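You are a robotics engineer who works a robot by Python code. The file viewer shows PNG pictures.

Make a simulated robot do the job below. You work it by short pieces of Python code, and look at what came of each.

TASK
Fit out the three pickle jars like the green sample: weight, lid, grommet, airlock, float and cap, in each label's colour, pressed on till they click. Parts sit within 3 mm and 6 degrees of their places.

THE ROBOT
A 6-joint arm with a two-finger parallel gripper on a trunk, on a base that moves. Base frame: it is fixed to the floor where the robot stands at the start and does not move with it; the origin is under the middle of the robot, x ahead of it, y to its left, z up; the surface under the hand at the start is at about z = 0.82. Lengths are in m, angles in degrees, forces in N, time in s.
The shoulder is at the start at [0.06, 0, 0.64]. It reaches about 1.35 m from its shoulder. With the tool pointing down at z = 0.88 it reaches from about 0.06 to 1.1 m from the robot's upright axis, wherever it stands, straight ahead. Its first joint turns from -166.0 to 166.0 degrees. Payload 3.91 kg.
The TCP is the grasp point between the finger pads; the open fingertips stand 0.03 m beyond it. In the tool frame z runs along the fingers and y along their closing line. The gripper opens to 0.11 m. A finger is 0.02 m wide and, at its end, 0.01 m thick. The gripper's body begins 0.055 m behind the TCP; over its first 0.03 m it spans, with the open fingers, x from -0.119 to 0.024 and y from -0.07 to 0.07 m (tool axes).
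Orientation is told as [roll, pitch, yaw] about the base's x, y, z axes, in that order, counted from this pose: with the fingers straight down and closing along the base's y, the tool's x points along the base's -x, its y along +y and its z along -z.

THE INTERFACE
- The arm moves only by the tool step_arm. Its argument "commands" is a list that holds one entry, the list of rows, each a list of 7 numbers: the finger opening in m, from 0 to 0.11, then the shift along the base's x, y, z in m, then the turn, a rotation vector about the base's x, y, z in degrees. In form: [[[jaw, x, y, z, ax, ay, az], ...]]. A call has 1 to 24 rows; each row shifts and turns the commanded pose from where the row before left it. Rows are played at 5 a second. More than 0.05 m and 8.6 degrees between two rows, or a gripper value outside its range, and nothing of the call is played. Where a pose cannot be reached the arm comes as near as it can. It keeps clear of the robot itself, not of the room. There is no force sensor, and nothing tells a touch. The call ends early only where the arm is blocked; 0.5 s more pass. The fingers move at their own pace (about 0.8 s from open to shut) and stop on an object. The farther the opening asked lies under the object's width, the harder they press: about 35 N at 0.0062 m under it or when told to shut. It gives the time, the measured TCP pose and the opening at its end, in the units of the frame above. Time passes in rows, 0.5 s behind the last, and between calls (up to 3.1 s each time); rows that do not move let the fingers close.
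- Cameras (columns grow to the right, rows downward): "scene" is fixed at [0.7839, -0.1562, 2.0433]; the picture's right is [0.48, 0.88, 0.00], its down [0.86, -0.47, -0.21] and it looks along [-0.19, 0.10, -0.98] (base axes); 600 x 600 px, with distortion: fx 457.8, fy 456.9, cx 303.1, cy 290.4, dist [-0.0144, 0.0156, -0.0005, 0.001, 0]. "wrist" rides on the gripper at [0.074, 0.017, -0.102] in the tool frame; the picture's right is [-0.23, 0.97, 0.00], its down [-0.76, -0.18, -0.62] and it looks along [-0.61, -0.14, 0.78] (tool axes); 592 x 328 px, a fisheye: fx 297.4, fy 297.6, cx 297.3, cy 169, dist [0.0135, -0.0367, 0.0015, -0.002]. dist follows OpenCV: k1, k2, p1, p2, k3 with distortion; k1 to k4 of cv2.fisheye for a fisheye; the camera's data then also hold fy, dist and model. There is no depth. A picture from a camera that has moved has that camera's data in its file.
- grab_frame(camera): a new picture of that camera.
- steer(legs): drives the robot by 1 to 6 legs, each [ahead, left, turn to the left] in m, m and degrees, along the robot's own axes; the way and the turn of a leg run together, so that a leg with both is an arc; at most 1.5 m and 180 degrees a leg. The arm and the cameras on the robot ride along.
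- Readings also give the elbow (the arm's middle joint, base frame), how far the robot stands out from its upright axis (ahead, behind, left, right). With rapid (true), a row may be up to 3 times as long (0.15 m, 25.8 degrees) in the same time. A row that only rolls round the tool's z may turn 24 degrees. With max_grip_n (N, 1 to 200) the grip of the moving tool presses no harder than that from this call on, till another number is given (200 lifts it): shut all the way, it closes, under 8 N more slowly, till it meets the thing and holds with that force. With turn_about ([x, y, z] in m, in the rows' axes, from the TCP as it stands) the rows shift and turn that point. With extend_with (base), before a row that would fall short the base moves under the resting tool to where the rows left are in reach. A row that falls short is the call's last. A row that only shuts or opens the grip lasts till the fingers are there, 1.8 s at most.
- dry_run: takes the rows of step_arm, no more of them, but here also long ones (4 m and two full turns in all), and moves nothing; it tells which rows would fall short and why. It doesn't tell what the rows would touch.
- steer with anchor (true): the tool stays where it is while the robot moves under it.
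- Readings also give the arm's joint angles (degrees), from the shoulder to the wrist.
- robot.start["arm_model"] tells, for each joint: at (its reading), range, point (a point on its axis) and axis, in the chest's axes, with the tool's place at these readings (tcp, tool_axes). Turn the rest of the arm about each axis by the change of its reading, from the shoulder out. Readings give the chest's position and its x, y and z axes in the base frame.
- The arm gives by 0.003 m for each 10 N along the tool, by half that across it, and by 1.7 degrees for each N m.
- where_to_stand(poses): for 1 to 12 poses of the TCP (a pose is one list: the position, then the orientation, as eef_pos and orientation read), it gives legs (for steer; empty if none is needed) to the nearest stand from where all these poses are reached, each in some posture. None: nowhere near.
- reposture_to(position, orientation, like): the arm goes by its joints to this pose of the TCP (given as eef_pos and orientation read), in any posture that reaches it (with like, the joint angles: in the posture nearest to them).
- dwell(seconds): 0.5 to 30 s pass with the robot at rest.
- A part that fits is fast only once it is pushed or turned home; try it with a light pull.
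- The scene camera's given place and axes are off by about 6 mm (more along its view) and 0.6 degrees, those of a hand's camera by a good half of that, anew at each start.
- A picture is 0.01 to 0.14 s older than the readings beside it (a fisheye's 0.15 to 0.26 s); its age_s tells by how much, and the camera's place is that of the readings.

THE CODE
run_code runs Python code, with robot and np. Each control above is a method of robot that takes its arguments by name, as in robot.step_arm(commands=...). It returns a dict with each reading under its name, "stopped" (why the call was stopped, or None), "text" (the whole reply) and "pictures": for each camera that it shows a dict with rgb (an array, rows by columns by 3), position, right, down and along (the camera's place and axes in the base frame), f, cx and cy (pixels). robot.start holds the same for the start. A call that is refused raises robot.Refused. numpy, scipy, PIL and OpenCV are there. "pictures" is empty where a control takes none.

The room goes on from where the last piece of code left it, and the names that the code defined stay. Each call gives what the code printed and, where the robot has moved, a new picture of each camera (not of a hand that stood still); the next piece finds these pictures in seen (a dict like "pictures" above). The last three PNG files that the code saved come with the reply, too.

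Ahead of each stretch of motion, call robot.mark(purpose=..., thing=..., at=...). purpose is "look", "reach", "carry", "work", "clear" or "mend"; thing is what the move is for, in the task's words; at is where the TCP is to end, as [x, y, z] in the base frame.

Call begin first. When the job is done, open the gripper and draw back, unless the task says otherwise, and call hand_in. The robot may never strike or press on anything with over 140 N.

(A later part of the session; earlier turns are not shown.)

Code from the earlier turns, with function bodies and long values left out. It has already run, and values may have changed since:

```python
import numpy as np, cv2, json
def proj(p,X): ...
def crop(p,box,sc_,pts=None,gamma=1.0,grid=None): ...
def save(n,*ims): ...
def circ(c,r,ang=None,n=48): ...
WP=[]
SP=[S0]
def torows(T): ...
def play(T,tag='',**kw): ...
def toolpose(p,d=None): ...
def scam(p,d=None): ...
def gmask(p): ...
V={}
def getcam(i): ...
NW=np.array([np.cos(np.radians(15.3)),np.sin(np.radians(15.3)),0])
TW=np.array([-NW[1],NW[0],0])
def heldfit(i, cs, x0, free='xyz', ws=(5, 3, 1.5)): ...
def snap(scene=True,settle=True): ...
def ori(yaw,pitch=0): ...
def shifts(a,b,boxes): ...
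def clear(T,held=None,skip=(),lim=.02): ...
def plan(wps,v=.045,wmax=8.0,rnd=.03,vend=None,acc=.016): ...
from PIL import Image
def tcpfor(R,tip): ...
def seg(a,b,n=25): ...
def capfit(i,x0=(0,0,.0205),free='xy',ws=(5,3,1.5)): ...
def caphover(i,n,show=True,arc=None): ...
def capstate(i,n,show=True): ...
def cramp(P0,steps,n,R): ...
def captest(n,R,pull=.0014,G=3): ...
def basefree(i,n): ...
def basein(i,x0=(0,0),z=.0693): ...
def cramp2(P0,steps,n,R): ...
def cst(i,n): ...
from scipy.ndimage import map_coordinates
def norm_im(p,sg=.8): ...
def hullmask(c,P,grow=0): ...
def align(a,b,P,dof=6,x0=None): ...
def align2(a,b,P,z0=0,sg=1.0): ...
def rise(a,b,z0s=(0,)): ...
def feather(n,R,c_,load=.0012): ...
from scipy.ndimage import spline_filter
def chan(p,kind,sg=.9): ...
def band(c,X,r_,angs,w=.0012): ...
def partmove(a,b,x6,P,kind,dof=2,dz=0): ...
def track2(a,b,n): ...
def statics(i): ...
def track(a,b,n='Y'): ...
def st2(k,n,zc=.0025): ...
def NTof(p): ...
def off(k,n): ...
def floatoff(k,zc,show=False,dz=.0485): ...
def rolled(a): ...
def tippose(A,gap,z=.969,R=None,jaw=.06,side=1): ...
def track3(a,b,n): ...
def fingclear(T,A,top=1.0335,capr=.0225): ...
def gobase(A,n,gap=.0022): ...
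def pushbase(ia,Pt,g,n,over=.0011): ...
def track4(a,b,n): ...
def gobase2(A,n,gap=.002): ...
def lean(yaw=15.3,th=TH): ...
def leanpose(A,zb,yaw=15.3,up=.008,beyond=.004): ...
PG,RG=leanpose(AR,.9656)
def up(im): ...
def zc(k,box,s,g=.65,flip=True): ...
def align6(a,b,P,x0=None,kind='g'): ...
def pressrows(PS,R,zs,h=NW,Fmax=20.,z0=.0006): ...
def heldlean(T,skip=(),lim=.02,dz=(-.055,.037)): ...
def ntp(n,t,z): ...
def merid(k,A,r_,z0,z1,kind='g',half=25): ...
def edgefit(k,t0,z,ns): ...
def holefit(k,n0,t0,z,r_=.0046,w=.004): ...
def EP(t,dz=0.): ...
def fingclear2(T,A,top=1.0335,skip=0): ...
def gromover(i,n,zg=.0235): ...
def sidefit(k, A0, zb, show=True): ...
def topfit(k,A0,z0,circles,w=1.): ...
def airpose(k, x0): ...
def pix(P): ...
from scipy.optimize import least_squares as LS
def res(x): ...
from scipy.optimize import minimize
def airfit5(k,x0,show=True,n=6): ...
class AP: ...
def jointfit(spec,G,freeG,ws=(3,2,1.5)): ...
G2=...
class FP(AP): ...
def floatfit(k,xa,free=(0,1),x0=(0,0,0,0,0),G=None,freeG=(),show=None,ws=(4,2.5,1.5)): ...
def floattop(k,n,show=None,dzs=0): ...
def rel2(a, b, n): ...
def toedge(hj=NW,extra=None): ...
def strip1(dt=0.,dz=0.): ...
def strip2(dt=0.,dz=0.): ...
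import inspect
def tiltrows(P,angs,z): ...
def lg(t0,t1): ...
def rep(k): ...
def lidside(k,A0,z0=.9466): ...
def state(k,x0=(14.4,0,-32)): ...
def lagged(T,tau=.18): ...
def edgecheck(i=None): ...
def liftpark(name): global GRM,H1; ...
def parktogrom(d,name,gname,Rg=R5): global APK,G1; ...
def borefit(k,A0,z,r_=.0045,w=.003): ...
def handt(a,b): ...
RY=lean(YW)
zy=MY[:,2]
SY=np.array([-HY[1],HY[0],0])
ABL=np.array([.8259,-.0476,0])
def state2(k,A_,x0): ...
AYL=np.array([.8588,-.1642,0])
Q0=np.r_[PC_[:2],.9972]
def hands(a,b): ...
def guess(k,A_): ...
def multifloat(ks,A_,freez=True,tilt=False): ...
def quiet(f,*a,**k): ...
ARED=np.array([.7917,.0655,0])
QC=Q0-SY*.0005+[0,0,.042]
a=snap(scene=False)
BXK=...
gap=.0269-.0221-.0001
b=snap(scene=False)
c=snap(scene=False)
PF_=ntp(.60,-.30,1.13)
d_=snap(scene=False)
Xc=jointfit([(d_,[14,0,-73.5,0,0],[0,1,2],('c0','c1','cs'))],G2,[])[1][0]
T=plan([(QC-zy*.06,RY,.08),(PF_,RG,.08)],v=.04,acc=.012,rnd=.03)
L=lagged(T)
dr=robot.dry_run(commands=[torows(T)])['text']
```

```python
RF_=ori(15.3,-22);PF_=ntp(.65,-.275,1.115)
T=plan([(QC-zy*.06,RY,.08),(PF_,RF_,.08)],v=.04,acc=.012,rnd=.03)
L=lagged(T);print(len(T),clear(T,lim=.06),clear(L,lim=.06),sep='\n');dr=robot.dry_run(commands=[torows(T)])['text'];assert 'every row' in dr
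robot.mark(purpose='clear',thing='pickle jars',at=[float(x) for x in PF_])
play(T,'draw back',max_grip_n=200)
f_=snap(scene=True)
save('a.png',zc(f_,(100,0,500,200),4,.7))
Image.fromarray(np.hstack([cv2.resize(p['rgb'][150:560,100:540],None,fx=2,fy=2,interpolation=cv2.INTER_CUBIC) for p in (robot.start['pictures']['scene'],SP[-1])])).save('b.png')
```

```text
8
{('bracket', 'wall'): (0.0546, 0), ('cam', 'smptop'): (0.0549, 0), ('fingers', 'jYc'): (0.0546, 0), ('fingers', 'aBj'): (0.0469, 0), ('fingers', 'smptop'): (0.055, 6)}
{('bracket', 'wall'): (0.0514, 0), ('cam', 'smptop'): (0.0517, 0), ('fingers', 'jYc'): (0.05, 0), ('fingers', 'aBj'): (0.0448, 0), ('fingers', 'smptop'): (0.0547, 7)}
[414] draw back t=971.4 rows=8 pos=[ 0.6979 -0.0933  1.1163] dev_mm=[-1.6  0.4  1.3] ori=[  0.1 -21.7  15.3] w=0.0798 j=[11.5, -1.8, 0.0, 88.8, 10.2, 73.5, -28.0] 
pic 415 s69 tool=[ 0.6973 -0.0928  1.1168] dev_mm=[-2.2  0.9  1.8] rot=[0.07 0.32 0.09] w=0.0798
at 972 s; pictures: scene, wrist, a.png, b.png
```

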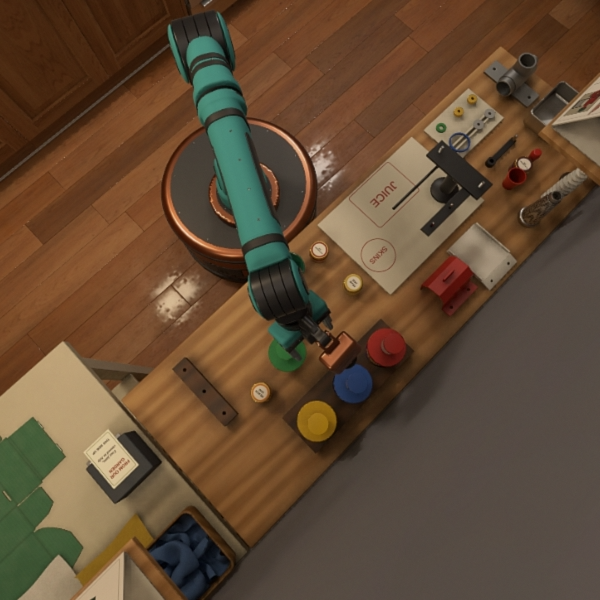

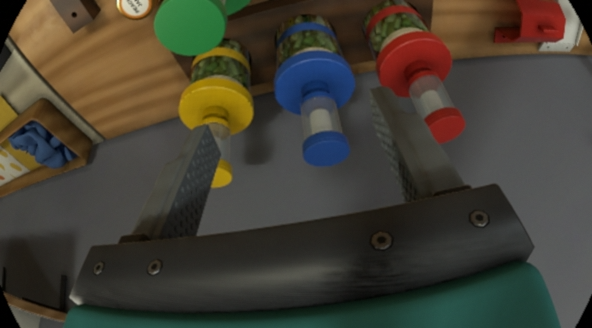

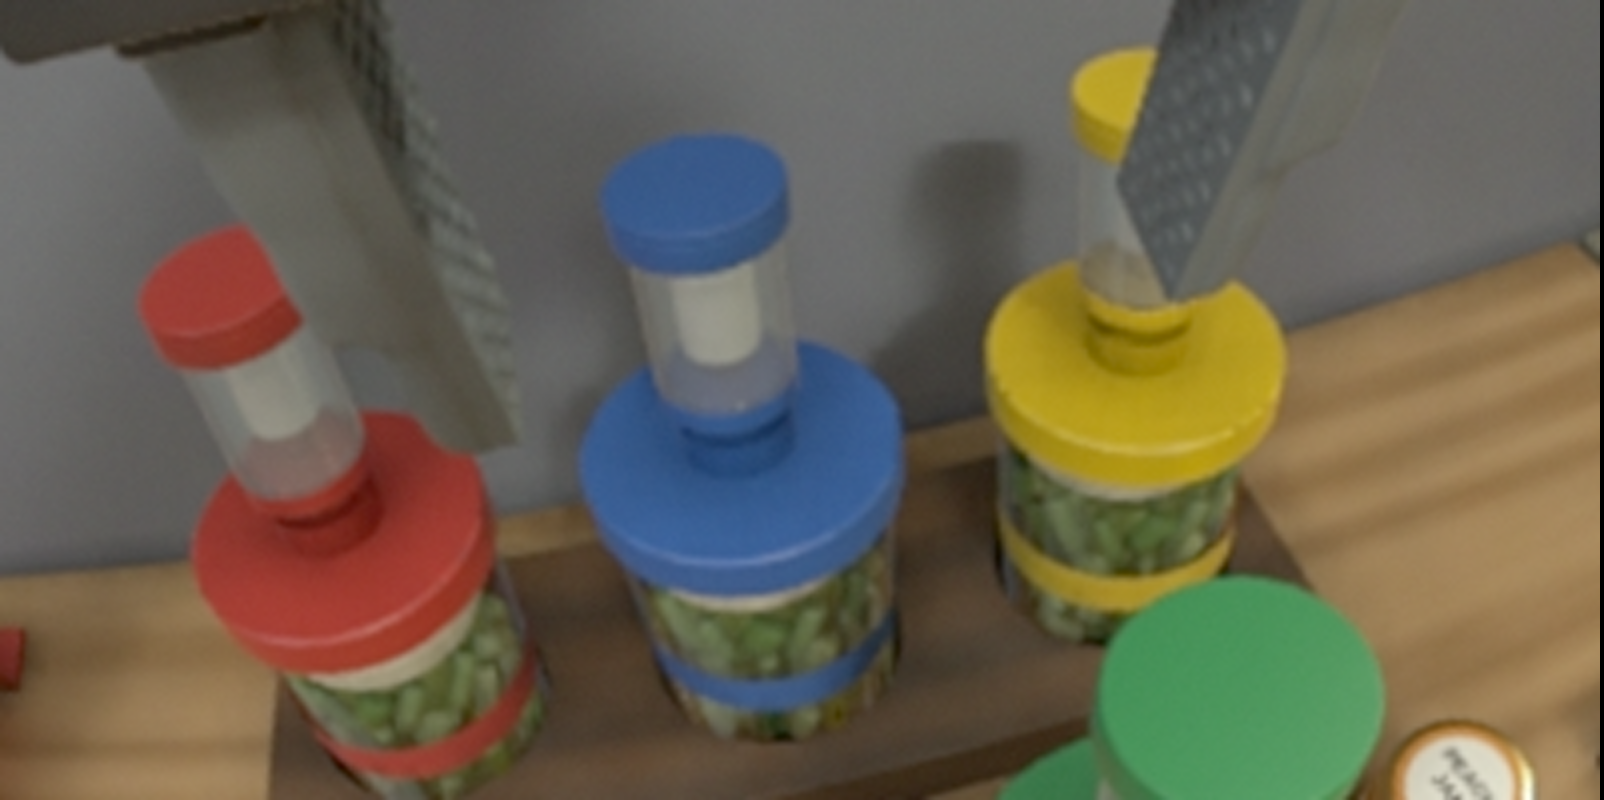

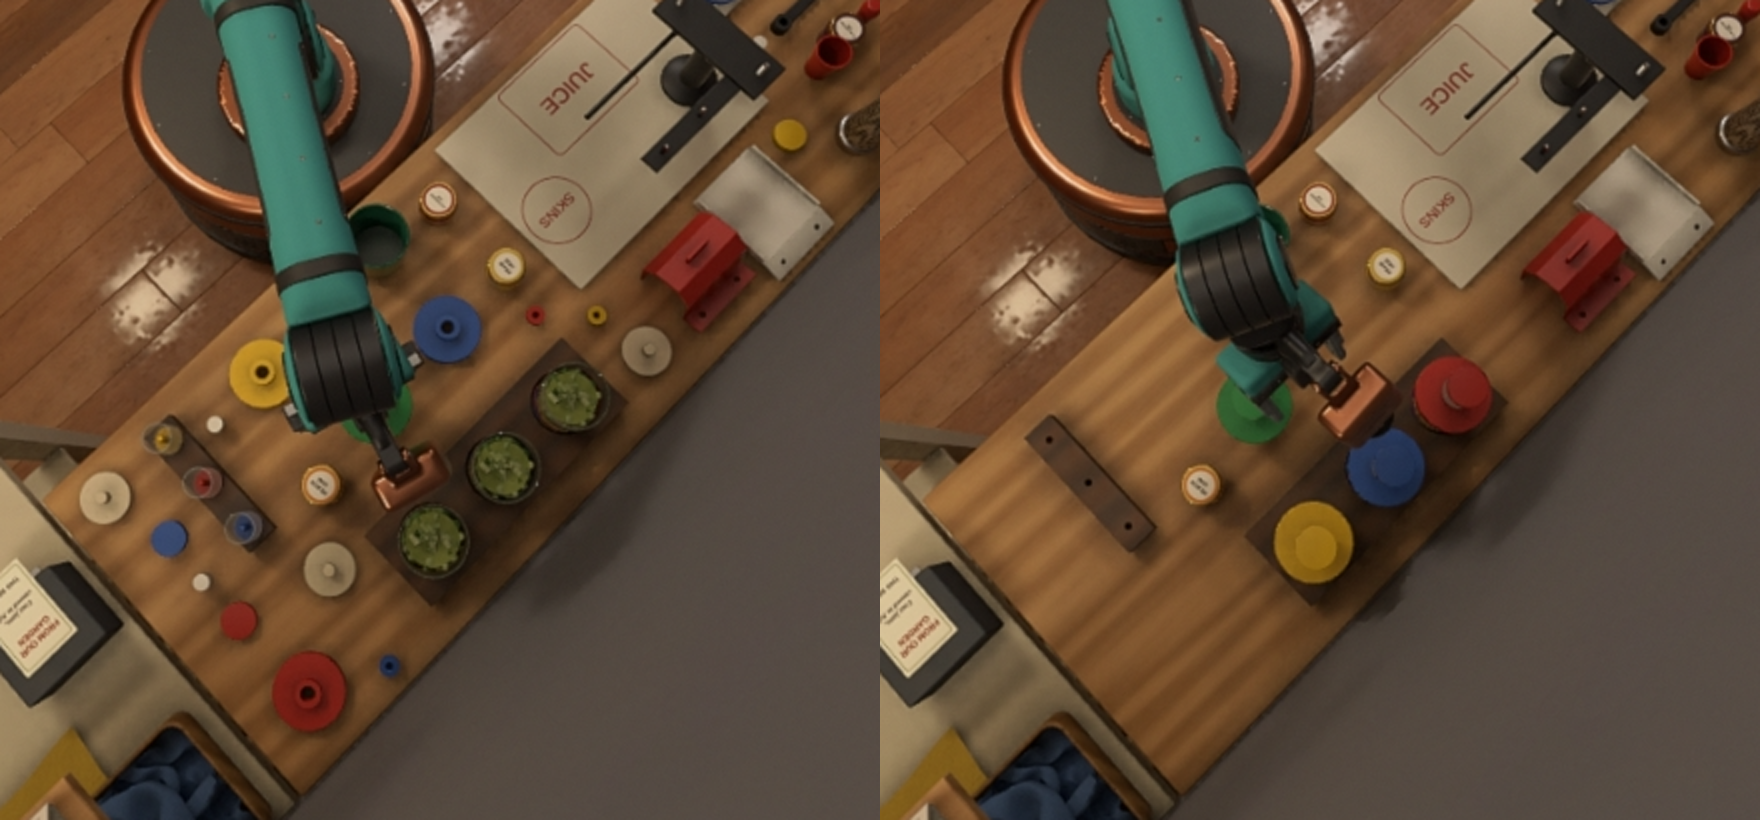

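```python
def wov(k,A_,s=7,zs=(.905,.915),d=(0,0)):
    r=lidside(k,A_)[0];c=getcam(k);dz=r[2]-.9466
    ctr=r[:2]+NW[:2]*d[0]+TW[:2]*d[1]
    a0=np.degrees(np.arctan2(*(c['position'][:2]-ctr)[::-1]));an=np.radians(a0+np.arange(-90,91,10.))
    P=[proj(c,np.c_[ctr[0]+V['rw']*np.cos(an),ctr[1]+V['rw']*np.sin(an),np.full(len(an),z+dz)]) for z in zs]
    u,v=np.vstack(P).mean(0).astype(int);box=(max(u-55,0),max(v-32,0),max(u-55,0)+110,max(v-32,0)+64)
    im=zc(k,box,s,.7,False).copy()
    for Q_ in P:
        for x,y in Q_:cv2.circle(im,(int((x-box[0]+.5)*s),int((y-box[1]+.5)*s)),2,(255,0,255),-1)
    return cv2.resize(up(im),(110*s,64*s))
rows=[np.hstack([wov(k,A_,5) for k in ks]) for A_,ks in ((ARED,(415,407,389)),(ABL,(415,407,349)),(AYL,(415,381,349)))]
save('a.png',np.vstack(rows))
print('yellow');quiet(multifloat,(407,409,411,414),AYL);quiet(multifloat,(407,409,411,414),AYL,tilt=True)
```

```text
Traceback (most recent call last):
  File "code435", line 11, in <module>
    rows=[np.hstack([wov(k,A_,5) for k in ks]) for A_,ks in ((ARED,(415,407,389)),(ABL,(415,407,349)),(AYL,(415,381,349)))]
                     ~~~^^^^^^^^
  File "code435", line 2, in wov
    r=lidside(k,A_)[0];c=getcam(k);dz=r[2]-.9466
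      ~~~~~~~^^^^^^
  File "code377", line 13, in lidside
    o=least_squares(f,x,loss='cauchy',f_scale=.4,x_scale=.001);x=o.x
  File "code377", line 12, in <lambda>
    f=lambda y:np.concatenate([cres(c,E,y+[0,0,q[0]],q[1]) for q,E in zip(cs,Es) if len(E)])
               ~~~~~~~~~~~~~~^^^^^^^^^^^^^^^^^^^^^^^^^^^^^^^^^^^^^^^^^^^^^^^^^^^^^^^^^^^^^^^
ValueError: need at least one array to concatenate
at 972 s; pictures: none, as the robot has not moved
```

```python
rows=[np.hstack([wov(k,A_,5) for k in ks]) for A_,ks in ((ARED,(415,407,385)),(ABL,(415,407,349)),(AYL,(415,381,349)))]
save('a.png',np.vstack(rows))
print('yellow');quiet(multifloat,(407,409,411,414),AYL);quiet(multifloat,(407,409,411,414),AYL,tilt=True)
```

```text
yellow
['FLOAT n,t,z,tilts [-1.22 -1.26  1.17  0.    0.  ] radial 1.76 rms 0.45']
['FLOAT n,t,z,tilts [-1.06 -1.28  0.17 -7.42 -0.72] radial 1.66 rms 0.49']
at 972 s; pictures: a.png
```

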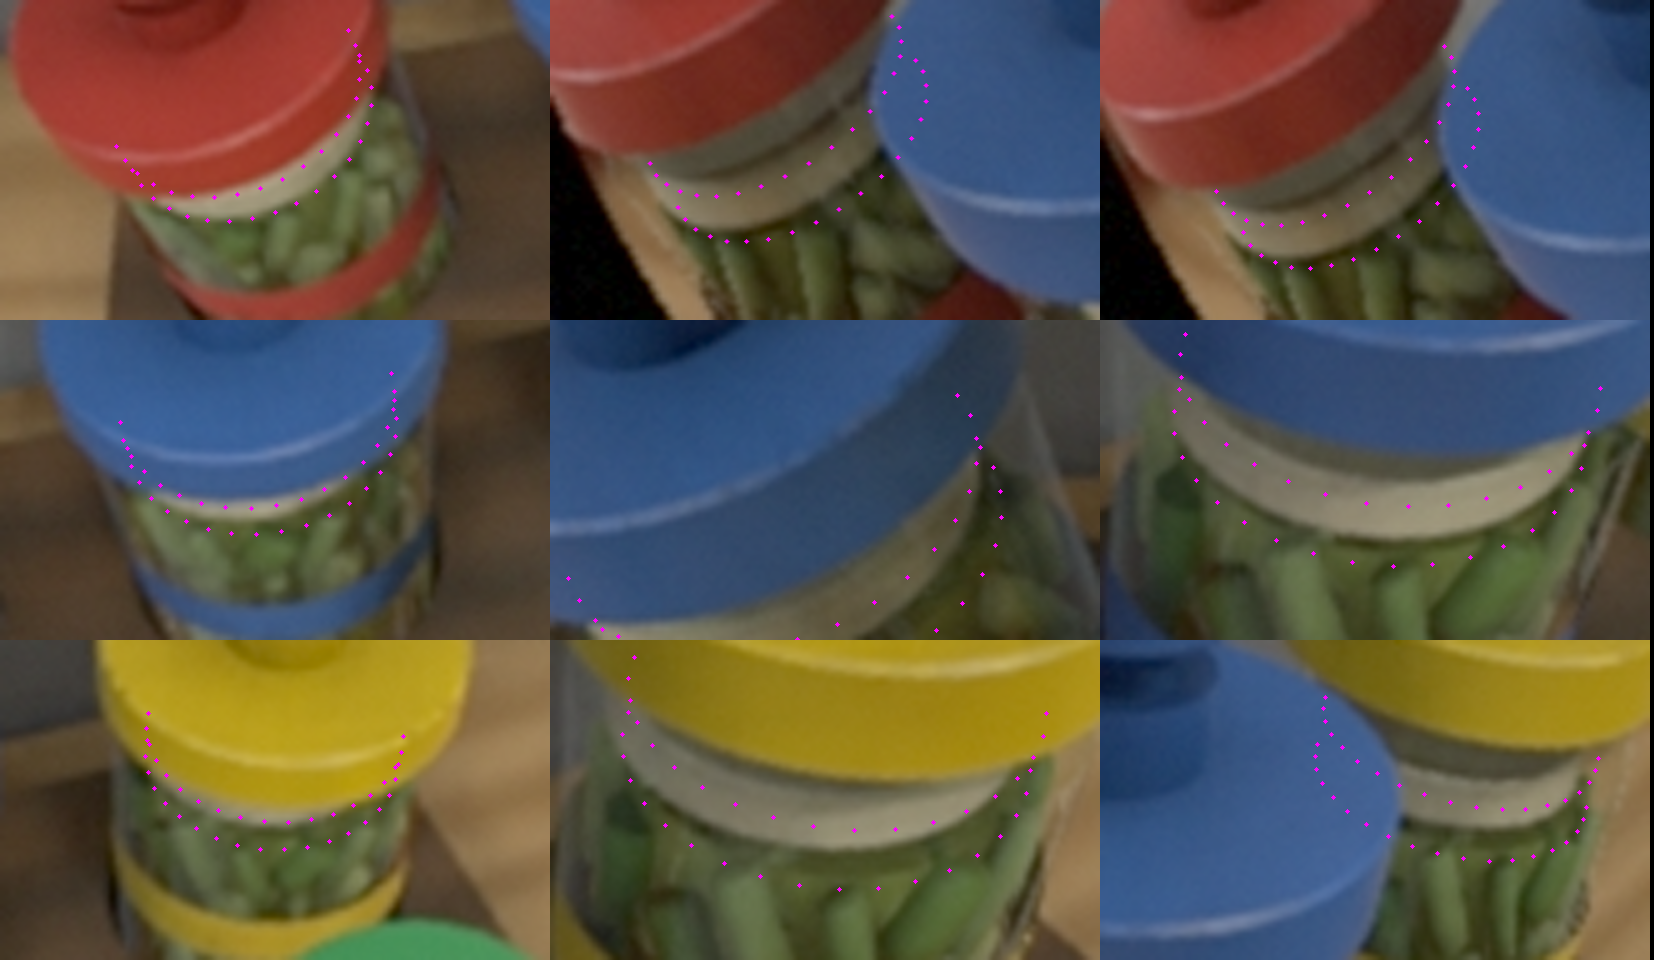

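```python
JA={'R':ARED,'B':ABL,'Y':AYL}
def occl(k,c):
    m=np.zeros((328*2,592*2),np.uint8)
    for n,A_ in JA.items():
        try: r=lidside(k,A_)[0]
        except Exception: r=np.r_[A_[:2],.9466]
        for zs,r_ in (((0,-.0148),.0452),((.012,.087),.0225)):
            P=np.vstack([proj(c,circ(r+[0,0,z],r_,n=48)) for z in zs])
            if np.isfinite(P).all() and np.abs(P).max()<3000: cv2.fillConvexPoly(m,cv2.convexHull((P*2).astype(np.int32)),1)
    return cv2.dilate(m,np.ones((5,5),np.uint8))
def weightfit(n,ks,z0,show=True):
    D=[]
    for k in ks:
        c=getcam(k);r=lidside(k,JA[n])[0];im=WP[k]['rgb'].astype(float);g=cv2.GaussianBlur(np.sqrt(im[...,2]*.6+im[...,0]*.4),(0,0),.6);D.append((k,c,r,g,occl(k,c),gmask(WP[k])))
    def curves(y,c,r):
        ctr=r+(NW*y[0]+TW*y[1])*1e-3;ctr[2]=r[2]-.9466+z0+y[2]*1e-3
        a0=np.arctan2(*(c['position'][:2]-ctr[:2])[::-1]);out=[]
        for dz,hf in ((0,78),(.010,60)):
            an=a0+np.radians(np.linspace(-hf,hf,33));out.append(proj(c,ctr+np.c_[V['rw']*np.cos(an),V['rw']*np.sin(an),np.full(33,dz)]))
        return out,proj(c,(ctr+[0,0,.02])[None])[0]
    y=np.zeros(3)
    for w in (4,2.5,1.5,1.5):
        ES=[]
        for k,c,r,g,m,gm in D:
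            cs,up_=curves(y,c,r);E=[]
            for j,q in enumerate(cs):
                tg=np.gradient(q,axis=0);nr=np.c_[-tg[:,1],tg[:,0]];nr/=np.linalg.norm(nr,axis=1)[:,None];nr*=np.sign((nr[16]*(up_-q[16])).sum())
                us=np.arange(-w,w+.01,.1);P=q[:,None]+nr[:,None]*us[None,:,None];v=map_coordinates(g,P[...,::-1].reshape(-1,2).T,order=3,mode='nearest').reshape(len(q),-1)
                d=np.gradient(v,axis=1)*(1 if j==0 else -1);jj=d.argmax(1);p=P[np.arange(len(q)),jj];pi=np.clip((p*2).astype(int),0,[1183,655])
                ok=(jj>0)&(jj<len(us)-1)&(d.max(1)>.03)&(m[pi[:,1],pi[:,0]]==0)&(p[:,1]>2)&(p[:,0]>2)&(p[:,0]<589)
                E.append((p,nr,ok))
            ES.append(E)
        f=lambda y:np.concatenate([(((q-p)*nr).sum(1))[ok] for (k,c,r,g,m,gm),E in zip(D,ES) for q,(p,nr,ok) in zip(curves(y,c,r)[0],E)])
        o=LS(f,y,loss='cauchy',f_scale=.3);y=o.x
    J=o.jac;sd=np.sqrt(np.diag(np.linalg.inv(J.T@J)))*.4
    print(n,'n,t',np.round(y[:2],2),'bottom z',round(z0+y[2]*1e-3,4),'sd',np.round(sd,2),'med',round(float(np.median(np.abs(o.fun))),2),[[int(e[2].sum()) for e in E] for E in ES])
    return np.hstack([wov(k,JA[n],4,zs=(z0+y[2]*1e-3,z0+y[2]*1e-3+.01),d=y[:2]*1e-3) for k in ks[:4]])
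rows=[weightfit('R',(415,407,385,409,403),.907),weightfit('B',(415,349,407,352,346,385),.910),weightfit('Y',(415,381,349,354,383,352),.911)]
save('a.png',np.vstack(rows))
```

```text
R n,t [-1.7  -0.49] bottom z 0.909 sd [0.2  0.32 0.2 ] med 0.21 [[23, 0], [22, 24], [22, 25], [22, 25], [6, 27]]
B n,t [0.15 1.56] bottom z 0.9102 sd [0.1  0.07 0.09] med 0.29 [[10, 0], [31, 22], [12, 0], [32, 20], [31, 18], [9, 0]]
Y n,t [4.33 0.27] bottom z 0.909 sd [0.2  0.19 0.2 ] med 0.2 [[12, 0], [30, 12], [18, 20], [29, 3], [31, 10], [18, 19]]
at 972 s; pictures: a.png
```

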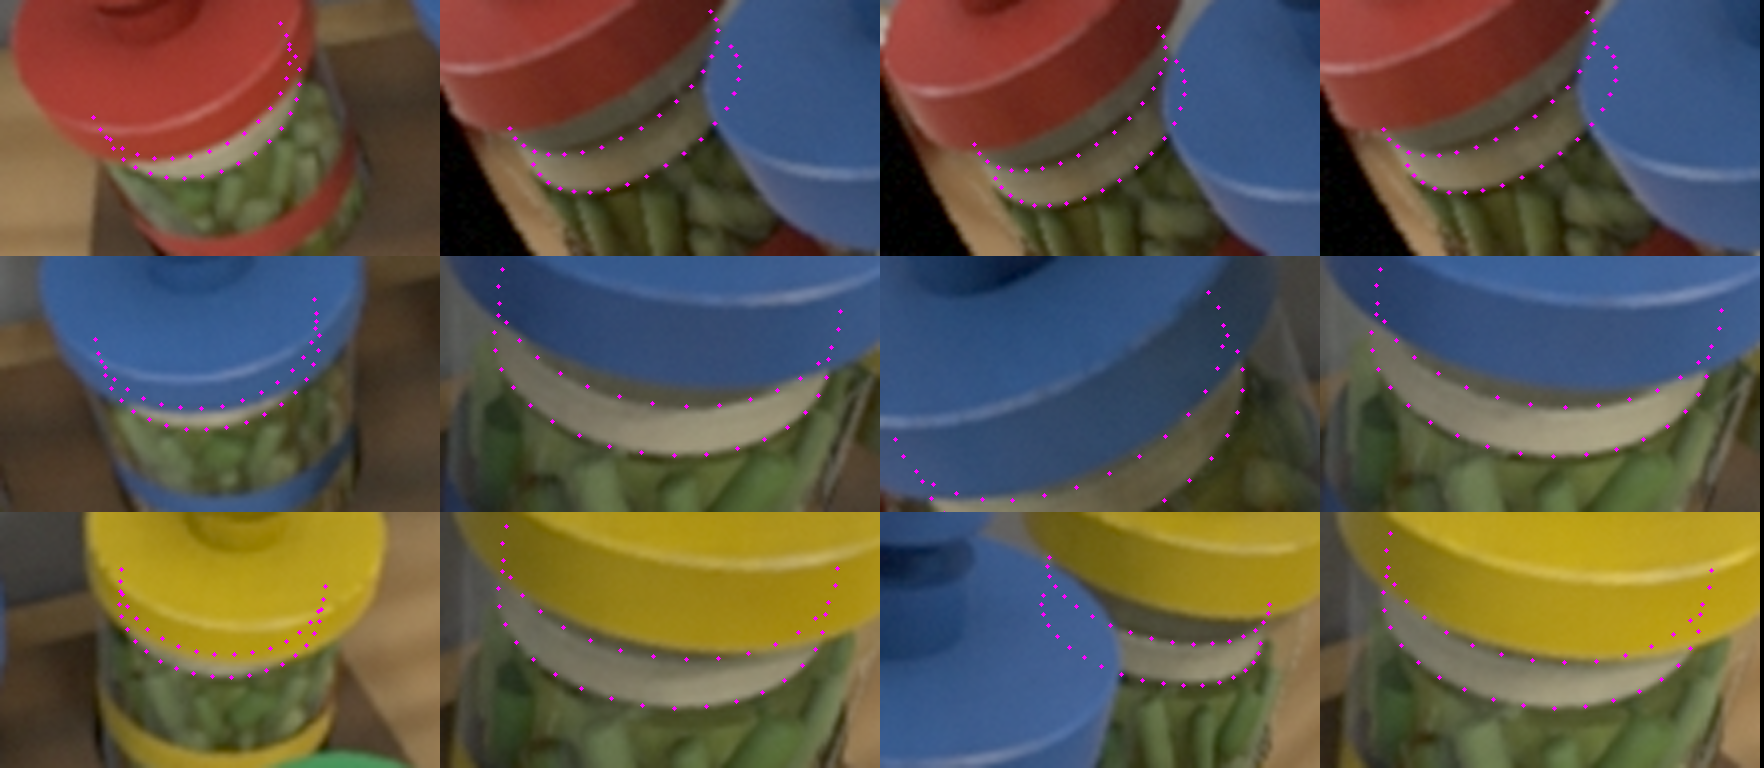

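```python
idx={id(p['e']):k for k,p in enumerate(WP) if 'e' in p}
lg(0,96)
print([(k,v) for k,v in V.items() if k in('rw','zw','zk','rk','zp','rp','rj','zj','rb','zsw')])
print(len(SP),SP[1].keys())
```

```text
0 start y-0.157 z1097.1 d0.0 w110 p0
3 w1 in y-0.280 z1030.0 d0.4 w50 p1
4 w1 hover y-0.298 z905.0 d0.8 w36 p2
6 w1 down y-0.293 z858.3 d3.1 w34
6 grip y-0.293 z858.3 d2.9 w15 p3
8 w1 over jar y-0.160 z1001.3 d1.3 w14 p4
9 off wall y-0.170 z1001.3 d1.5 w14 p5
13 w1 over jar y-0.161 z996.3 d0.8 w14 p6
14 w1 set y-0.163 z943.6 d4.8 w14 p7
15 open y-0.163 z945.6 d2.6 w24
18 w2 hover y-0.506 z898.5 d-0.3 w34 p8
19 w2 down y-0.505 z859.9 d1.3 w34
20 grip y-0.505 z859.9 d1.4 w15 p9
24 w2 over jar y-0.046 z998.5 d0.7 w15 p10
24 w2 set y-0.046 z945.3 d2.0 w15 p11
25 open y-0.046 z945.3 d1.9 w24 p13
28 w3 hover y0.214 z900.1 d-0.8 w34 P14
30 w3 down y0.213 z863.0 d1.2 w34
31 grip y0.213 z863.0 d0.9 w14 P15
33 w3 over jar y0.079 z999.3 d0.6 w14 P16
35 w3 set y0.078 z947.0 d3.2 w14
35 open y0.078 z947.0 d2.4 w24 P17
40 lB hover y-0.013 z898.8 d0.0 w50 P18
41 lB down y-0.012 z865.6 d1.3 w50
42 grip y-0.012 z865.6 d1.1 w31 P19
46 lB over jar y-0.047 z993.5 d0.6 w31 P20
48 lB seat y-0.046 z971.6 d6.9 w31 P21
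49 lB press y-0.046 z964.6 d13.2 w31 P22
50 lB pull y-0.046 z981.4 d-1.8 w31 P23
52 set, open y-0.046 z975.6 d0.7 w50
55 lY hover y-0.253 z898.8 d0.2 w50 P24
57 lY down y-0.252 z866.6 d-0.3 w50
58 grip y-0.252 z866.6 d1.3 w31 P25
61 lY over jar y-0.162 z994.0 d1.0 w31 P26
63 seat y-0.161 z974.3 d5.6 w31
64 press y-0.161 z967.3 d10.9 w31 P27
65 pull y-0.161 z982.8 d-2.8 w31 P28
66 set, open y-0.161 z977.8 d0.5 w50
69 lR hover y-0.384 z899.0 d-0.6 w50 P29
71 lR down y-0.383 z866.1 d1.0 w50
72 grip y-0.383 z866.1 d0.7 w30 P30
77 lR over jar y0.070 z994.0 d0.3 w30 P31
79 seat y0.069 z973.8 d4.0 w30
79 press y0.069 z966.8 d12.3 w30 P32
81 pull y0.069 z982.3 d-2.2 w30 P33
82 set, open y0.069 z977.3 d0.6 w46
84 gR hover y0.100 z889.0 d0.2 w36 P34
86 gR down y0.099 z856.8 d1.1 w36
87 grip y0.099 z856.8 d-0.0 w22 P35
90 gR over lid y0.068 z1004.0 d1.3 w22 P36
92 seat y0.068 z985.3 d3.6 w22
92 press y0.068 z979.3 d9.4 w22 P37
94 pull y0.068 z991.8 d-3.5 w22 P38
95 set, open y0.068 z988.3 d-0.2 w36

[('zw', np.float64(0.8299996397360339)), ('rw', np.float64(0.03243707910141336)), ('zk', np.float64(0.8451916461922088)), ('rk', np.float64(0.0075231002533747435)), ('rb', np.float64(0.04043046490777242)), ('zj', np.float64(0.9390981610553302)), ('rj', np.float64(0.041292349587705945)), ('zp', np.float64(0.9050242393204118)), ('rp', np.float64(0.031964027272001934)), ('zsw', 0.9)]
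70 dict_keys(['position', 'right', 'down', 'along', 'f', 'cx', 'cy', 'fy', 'dist', 'model', 'age_s', 'rgb', 'mask'])
at 972 s; pictures: none, as the robot has not moved
```

```python
ims=[zc(k,(170,0,420,240),2.4,.7,False) for k in (6,7,26)]
save('a.png',np.hstack(ims))
ims=[zc(k,(0,0,592,328),1.5,.7,False) for k in (10,13,20,31)]
save('b.png',np.vstack([np.hstack(ims[:2]),np.hstack(ims[2:])]))
c=scam(SP[0]) if 'scam' in globals() else None
out=[]
for j in range(0,14):
    out.append(cv2.resize(SP[j]['rgb'][385:455,282:352],None,fx=3.6,fy=3.6,interpolation=cv2.INTER_CUBIC))
save('c.png',np.vstack([np.hstack(out[:7]),np.hstack(out[7:])]))
```

```text
at 972 s; pictures: a.png, b.png, c.png
```

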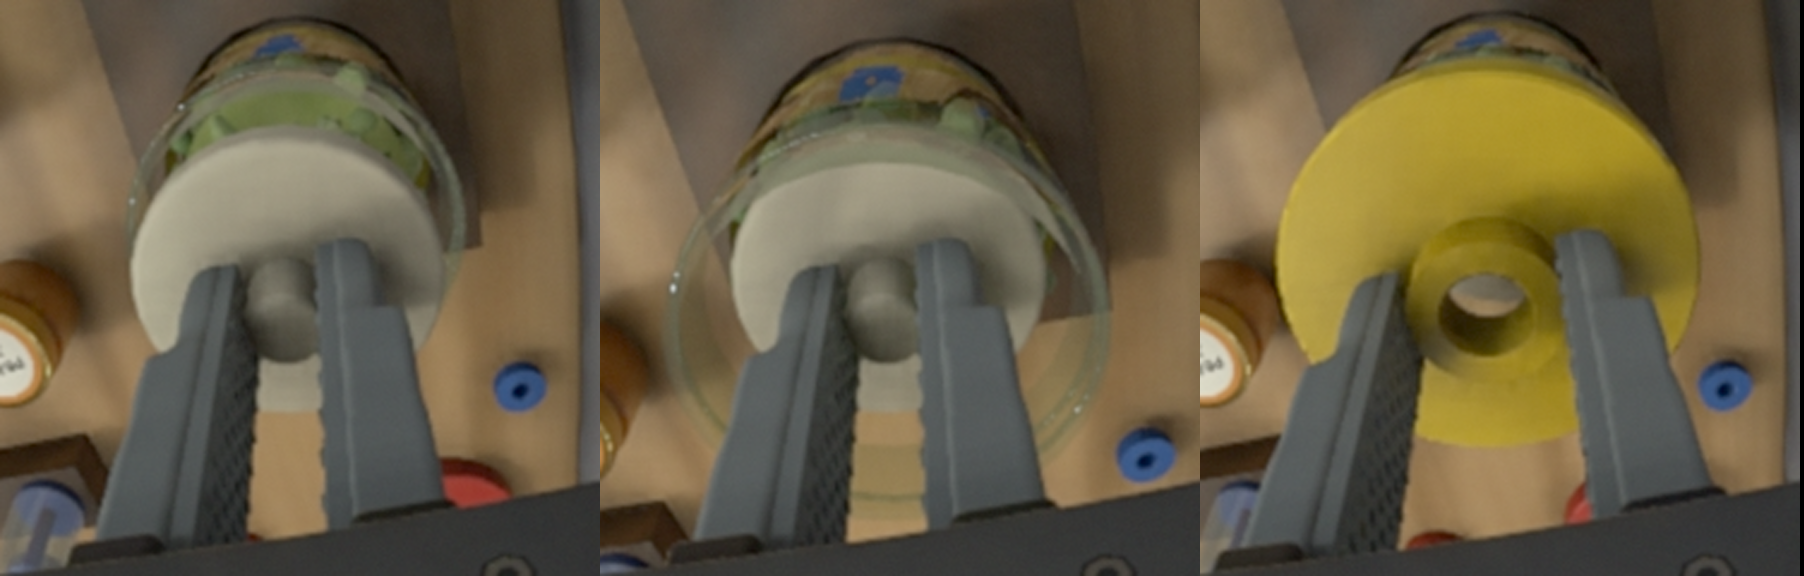

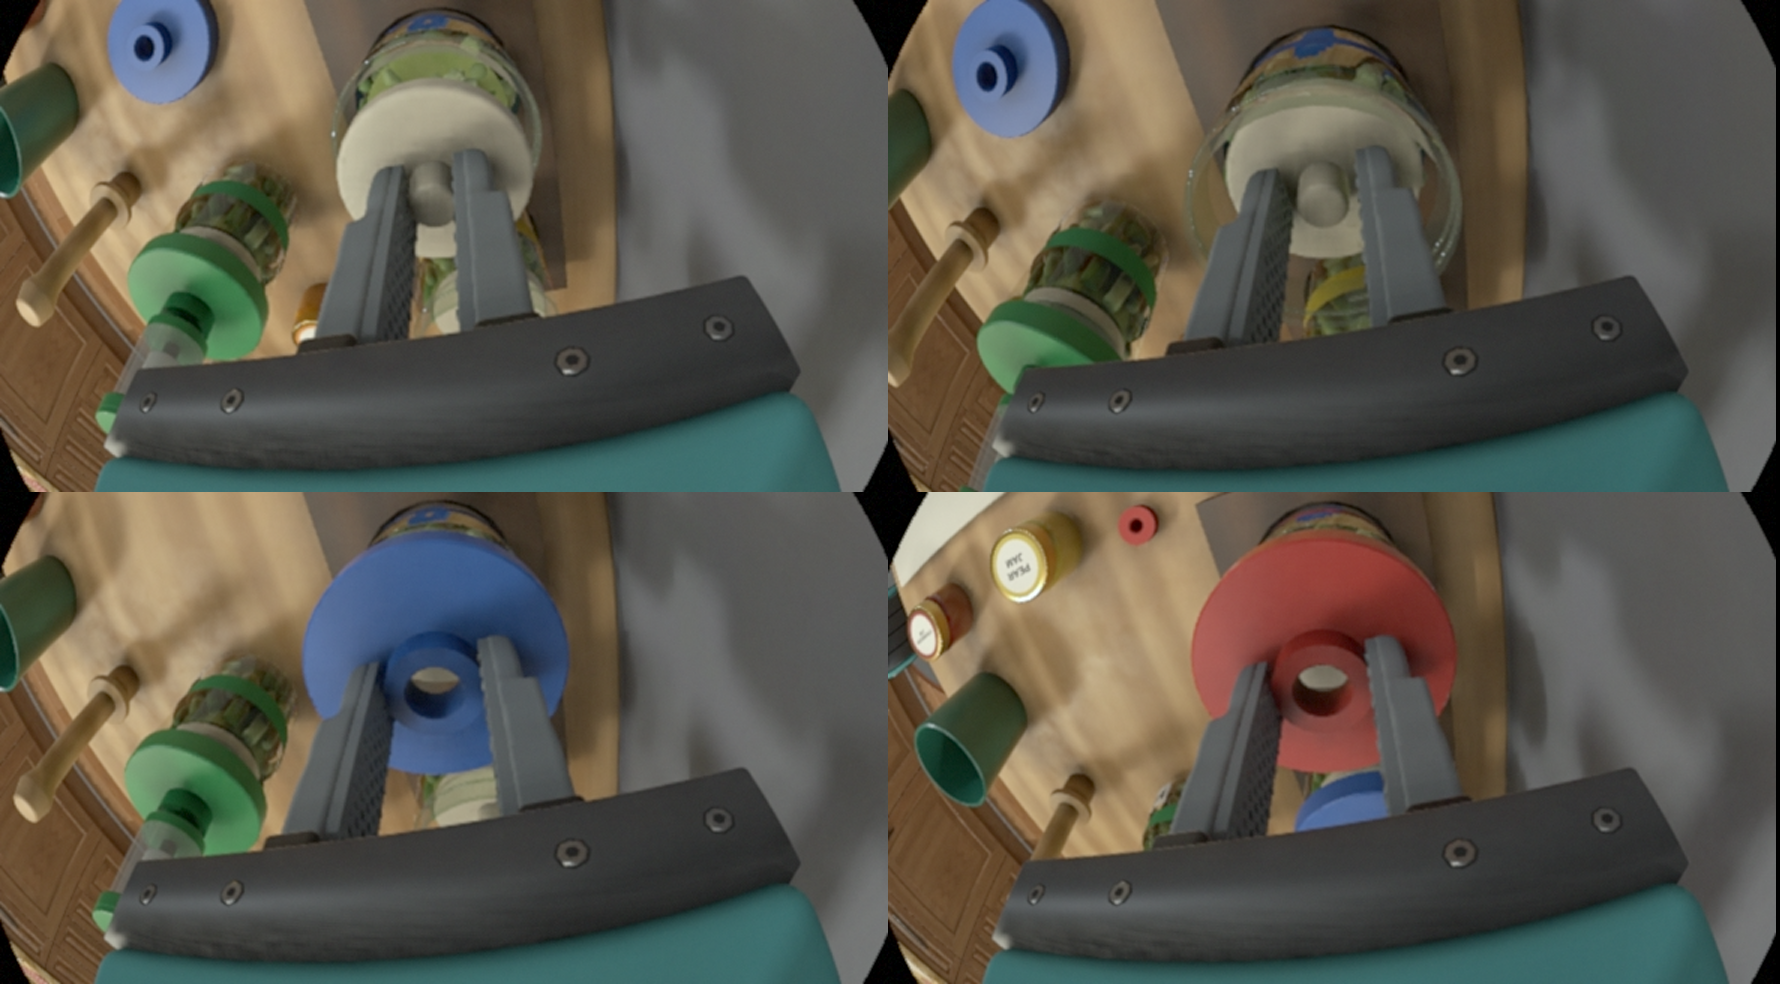

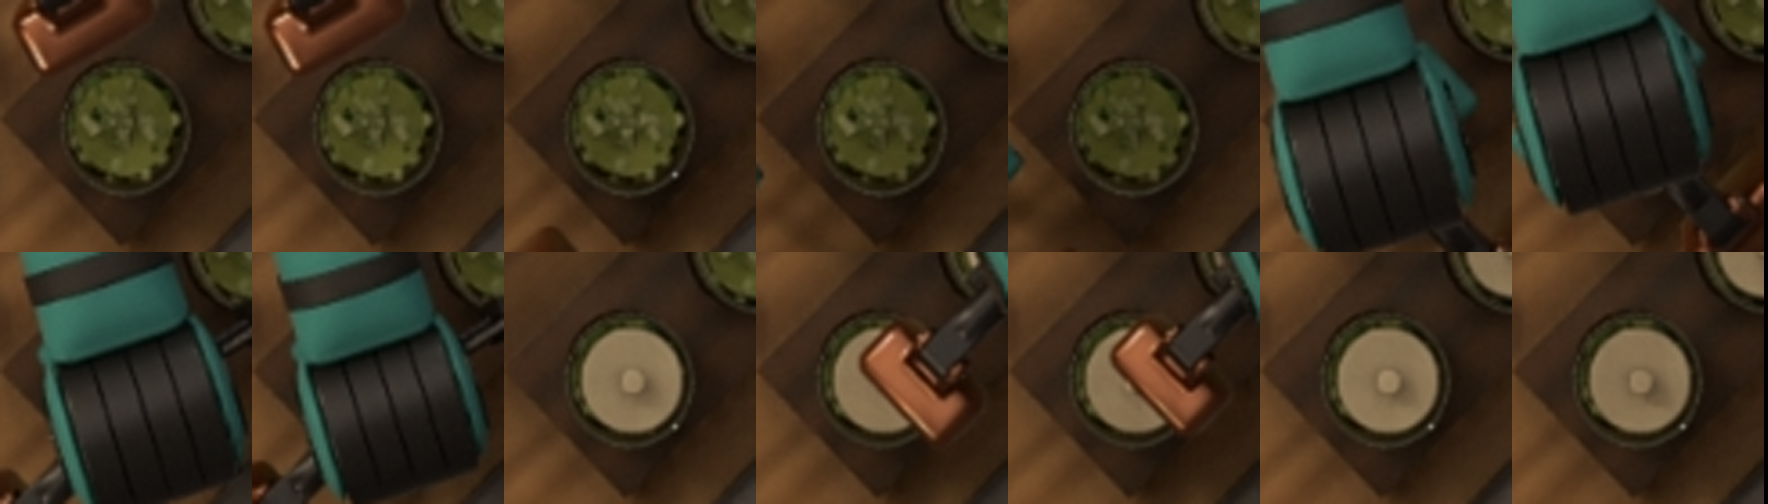

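```python
def tile(A_,js,s=3.2):
    c=scam();uv=proj(c,np.r_[A_[:2],.93][None])[0].astype(int)
    return [cv2.putText(cv2.resize(SP[j]['rgb'][uv[1]-24:uv[1]+24,uv[0]-24:uv[0]+24],None,fx=s,fy=s,interpolation=cv2.INTER_CUBIC).copy(),str(j),(2,14),0,.5,(255,255,0),1) for j in js]
try:
    save('a.png',np.vstack([np.hstack(tile(A_,js)) for A_ in (AYL,ABL,ARED) for js in (range(8,19),range(19,30))]))
except Exception as e: print(e)
```

```text
scam() missing 1 required positional argument: 'p'
at 972 s; pictures: none, as the robot has not moved
```

```python
cS=scam(SP[9])
def tile(A_,js,s=3.2):
    uv=proj(cS,np.r_[A_[:2],.93][None])[0].astype(int)
    return [cv2.putText(cv2.resize(SP[j]['rgb'][uv[1]-24:uv[1]+24,uv[0]-24:uv[0]+24],None,fx=s,fy=s,interpolation=cv2.INTER_CUBIC).copy(),str(j),(2,14),0,.5,(255,255,0),1) for j in js]
save('a.png',np.vstack([np.hstack(tile(A_,js)) for A_ in (AYL,ABL,ARED) for js in (range(8,19),range(19,30))]))
```

```text
at 972 s; pictures: a.png
```

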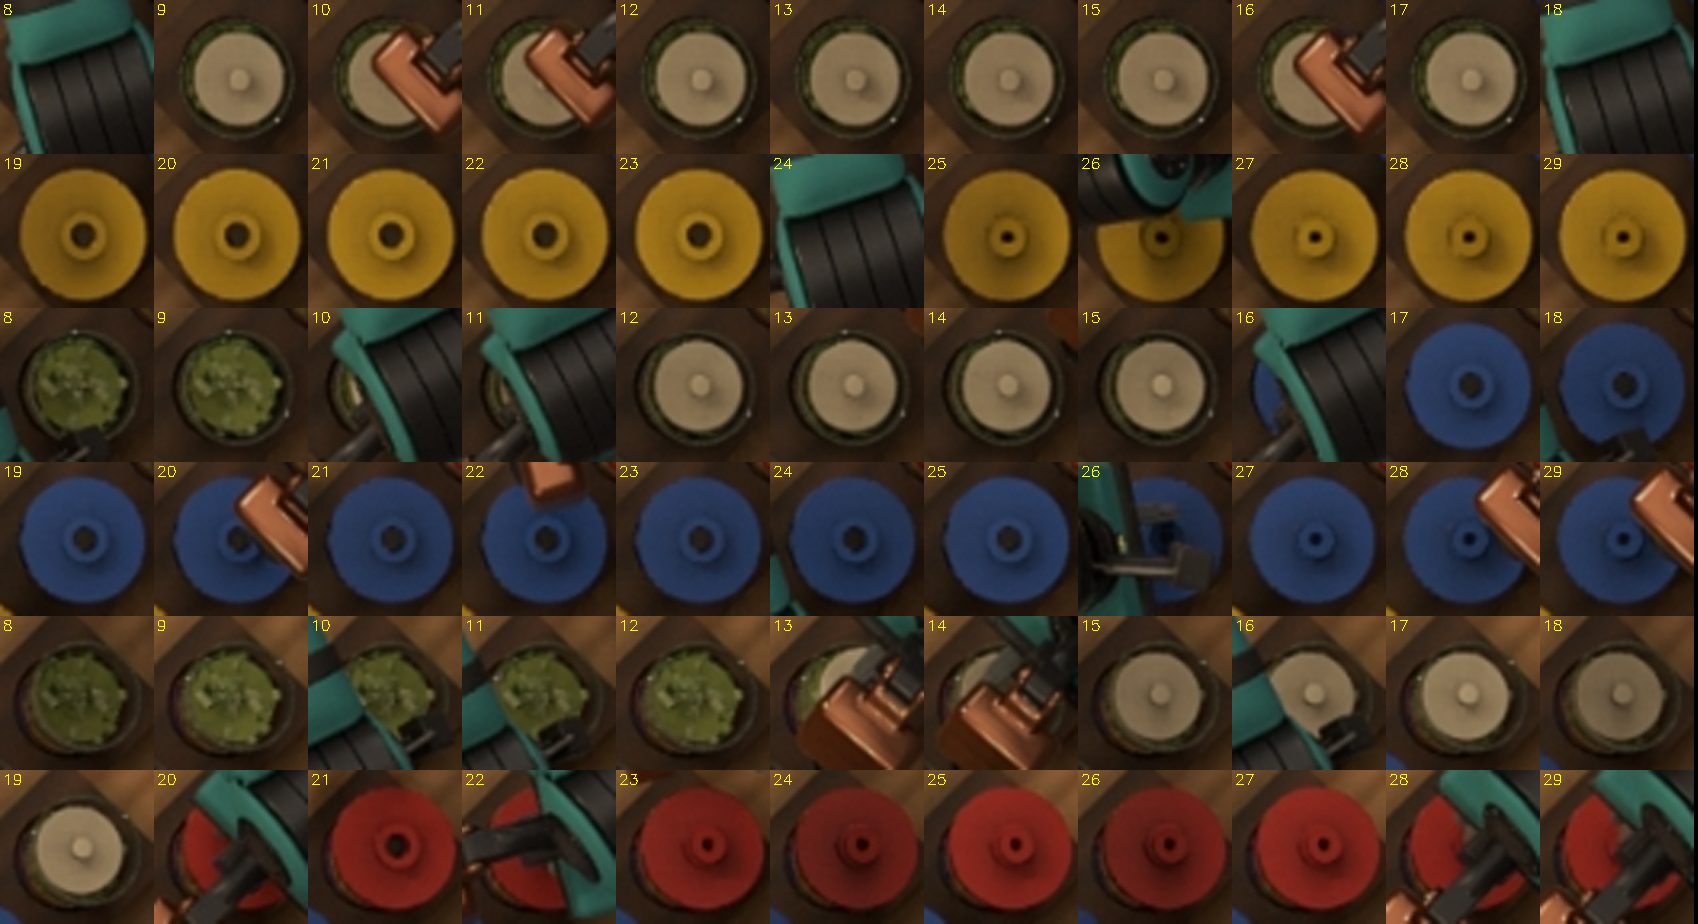

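```python
def avg(js):return np.mean([SP[j]['rgb'].astype(float) for j in js],0)
def ringfit(im,A_,z,r_,mode,rng=.006,arc=None):
    g=cv2.GaussianBlur(np.sqrt(im.mean(2)),(0,0),.4);g=spline_filter(g);an=np.arange(0,360,5.) if arc is None else arc
    S=lambda X,r:map_coordinates(g,proj(cS,circ(X,r,an))[:,::-1].T,order=3,prefilter=False)
    def sc(y):
        X=np.r_[A_[:2]+y[:2]*1e-3,z];r=r_+y[2]*1e-3
        if mode=='edge':return -np.mean(np.sqrt(np.abs(S(X,r-.0012)-S(X,r+.0012))))
        return -np.mean(np.clip(S(X,r)-.5*(S(X,r-.003)+S(X,r+.003)),-.5,.5))
    best=min(((sc(np.array([x,y,0.])),x,y) for x in np.arange(-5,5.1,1) for y in np.arange(-5,5.1,1)))
    o=minimize(sc,[best[1],best[2],0.],method='Nelder-Mead',options=dict(initial_simplex=np.array([best[1],best[2],0.])+np.vstack([np.zeros(3),np.eye(3)*.5]),xatol=.01,fatol=1e-6))
    return np.round(np.r_[np.array(NTof(np.r_[o.x[:2],0])),o.x[2]],2)
for n,js,pre,post in (('Y',(9,12,13,14,15,17),(2,3,4),(19,20,21,22,23)),('B',(12,13,14,15),(9,),(17,19,21,23,24,25)),('R',(15,17,18,19),(8,9,12),(21,))):
    A_=JA[n];im=avg(js);w_=ringfit(im,A_,.920,V['rw'],'edge');rim=ringfit(im,A_,.939,.040,'ridge');rim0=ringfit(avg(pre),A_,.939,.040,'ridge');ld=ringfit(avg(post),A_,.9466,.0448,'edge')
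    print(n,'weight',w_,'rim',rim,'rim before',rim0,'lid after',ld,'| w-rim',w_[:2]-rim[:2],'w-lid',w_[:2]-ld[:2])
for k,n in ((7,'Y'),(11,'B'),(13,'B'),(17,'R')):
    t,R=toolpose(WP[k]);z_r=t[2]-.939;z_w=t[2]-.920
    xr,Er,qr=heldfit(k,[(0,V['rj'],np.r_[45:136:3.,225:316:3.],None)],(0,0,z_r),free='xyz',ws=(5,3,1.5))
    xw,Ew,qw=heldfit(k,[(0,V['rw'],'all',None)],(0,0,z_w),free='xyz',ws=(5,3,1.5))
    d=R@(xw-xr);print(k,n,'rim',xr,round(qr,2),'weight',xw,round(qw,2),'w-rim n,t',np.round(np.array(NTof(d))*1e3,2))
    if k==7:save('a.png',crop(WP[k],(180,20,400,230),5,pts=Er+Ew,grid=20,gamma=.9))
```

```text
Y weight [2.09 2.41 0.76] rim [-0.04  1.95  0.61] rim before [-0.24  2.23  0.56] lid after [-0.15  1.2   0.62] | w-rim [2.13 0.46] w-lid [2.24 1.21]
B weight [1.08 1.82 0.73] rim [0.23 0.46 0.22] rim before [ 0.21 -0.1   0.66] lid after [-0.73 -0.02  0.3 ] | w-rim [0.85 1.36] w-lid [1.81 1.84]
R weight [1.37 1.52 0.46] rim [ 2.24  1.58 -0.09] rim before [ 2.69  2.18 -0.12] lid after [1.67 1.71 0.25] | w-rim [-0.87 -0.06] w-lid [-0.3  -0.19]
7 Y rim [-0.0004 -0.0003  0.0083] 0.28 weight [0.0004 0.     0.0306] 0.32 w-rim n,t [0.22 0.95]
11 B rim [-0.0012 -0.0007  0.0109] 0.36 weight [ 0.0001 -0.0005  0.0311] 0.36 w-rim n,t [0.3  1.42]
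13 B rim [-0.0014 -0.0003  0.0094] 0.34 weight [0.0008 0.0005 0.03  ] 0.22 w-rim n,t [0.8  2.16]
17 R rim [-0.004  -0.0008  0.0147] 0.51 weight [ 0.0013 -0.0006  0.0274] 0.5 w-rim n,t [ 0.1  -0.39]
at 972 s; pictures: a.png
```

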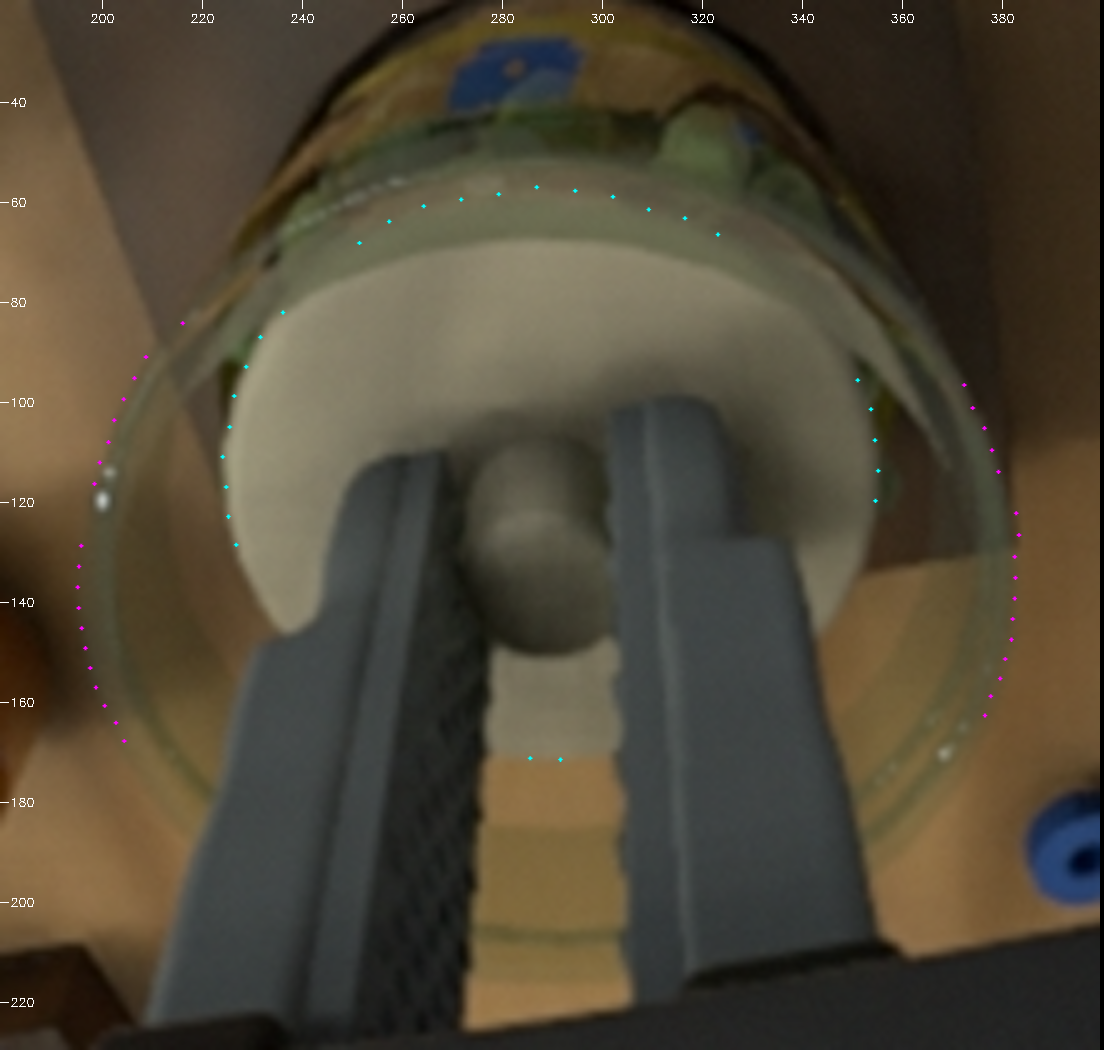

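```python
JA['S']=np.array([.6875,-.1469,0])
_ls=lidside
LC={}
def lidside(k,A0,z0=None):
    key=(k,round(A0[0],4),round(A0[1],4))
    if key not in LC:LC[key]=_ls(k,A0,.9403 if A0[0]<.7 else .9466)
    return LC[key]
src=inspect.getsource(weightfit).replace("def weightfit(n,ks,z0,show=True):","def weightfit2(n,ks,z0,fr=(0,1,2),rw=V['rw'],th=.010):").replace("V['rw']*np.cos","(rw+y[3]*1e-3)*np.cos").replace("V['rw']*np.sin","(rw+y[3]*1e-3)*np.sin").replace("((0,78),(.010,60))","((0,80),(th+y[4]*1e-3,60))").replace("y=np.zeros(3)","y=np.zeros(5);fr=list(fr)").replace("o=LS(f,y,loss='cauchy',f_scale=.3);y=o.x","y0=y.copy()\n        def ff(v):\n            z=y0.copy();z[fr]=v;return f(z)\n        o=LS(ff,y[fr],loss='cauchy',f_scale=.3);y[fr]=o.x").replace("'sd',","'dr,dth',np.round(y[3:],2),'sd',")
exec(src)
for k in (10,13,20,396,397,399,400):print(k,lidside(k,JA['S'])[:4])
r1=weightfit2('S',(10,13,20,396,399,400),.9095)
r2=weightfit2('S',(10,13,20,396,399,400),.9095,fr=(0,1,2,3,4))
r3=weightfit2('S',(10,13,20,396,399,400),.9095,fr=(2,3,4))
save('a.png',np.vstack([r1,r3]))
```

```text
10 (array([ 0.6876, -0.1466,  0.9398]), array([-160.11,  -58.88,  -59.97]), 0.23, [36, 23])
13 (array([ 0.6887, -0.1454,  0.9406]), array([-159.56,  -60.28,   -7.65]), 0.15, [26, 27])
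20 (array([ 0.6883, -0.146 ,  0.9406]), array([-159.51,  -58.39,  -54.03]), 0.26, [34, 24])
396 (array([ 0.6887, -0.1478,  0.9404]), array([-161.21,   60.78,  -61.31]), 0.25, [44, 31])
397 (array([ 0.6879, -0.1476,  0.9405]), array([-160.29,   60.64,  -49.88]), 0.22, [41, 29])
399 (array([ 0.6884, -0.1472,  0.9416]), array([-160.6 ,   60.4 ,  -48.62]), 0.19, [39, 29])
400 (array([ 0.6882, -0.1483,  0.9412]), array([-160.81,   60.53,  -52.43]), 0.25, [40, 30])
S n,t [-0.14  0.09] bottom z 0.9093 dr,dth [0. 0.] sd [0.15 0.07 0.13] med 0.1 [[24, 0], [33, 17], [26, 1], [19, 0], [21, 0], [20, 0]]
S n,t [0.13 0.06] bottom z 0.9101 dr,dth [ 0.43 -1.28] sd [0.15 0.07 0.25 0.16 0.17] med 0.1 [[25, 0], [33, 24], [25, 3], [18, 0], [21, 0], [20, 0]]
S n,t [0. 0.] bottom z 0.9099 dr,dth [ 0.37 -1.27] sd [0.22 0.17 0.17] med 0.1 [[25, 0], [33, 24], [25, 3], [18, 0], [21, 0], [20, 0]]
at 972 s; pictures: a.png
```

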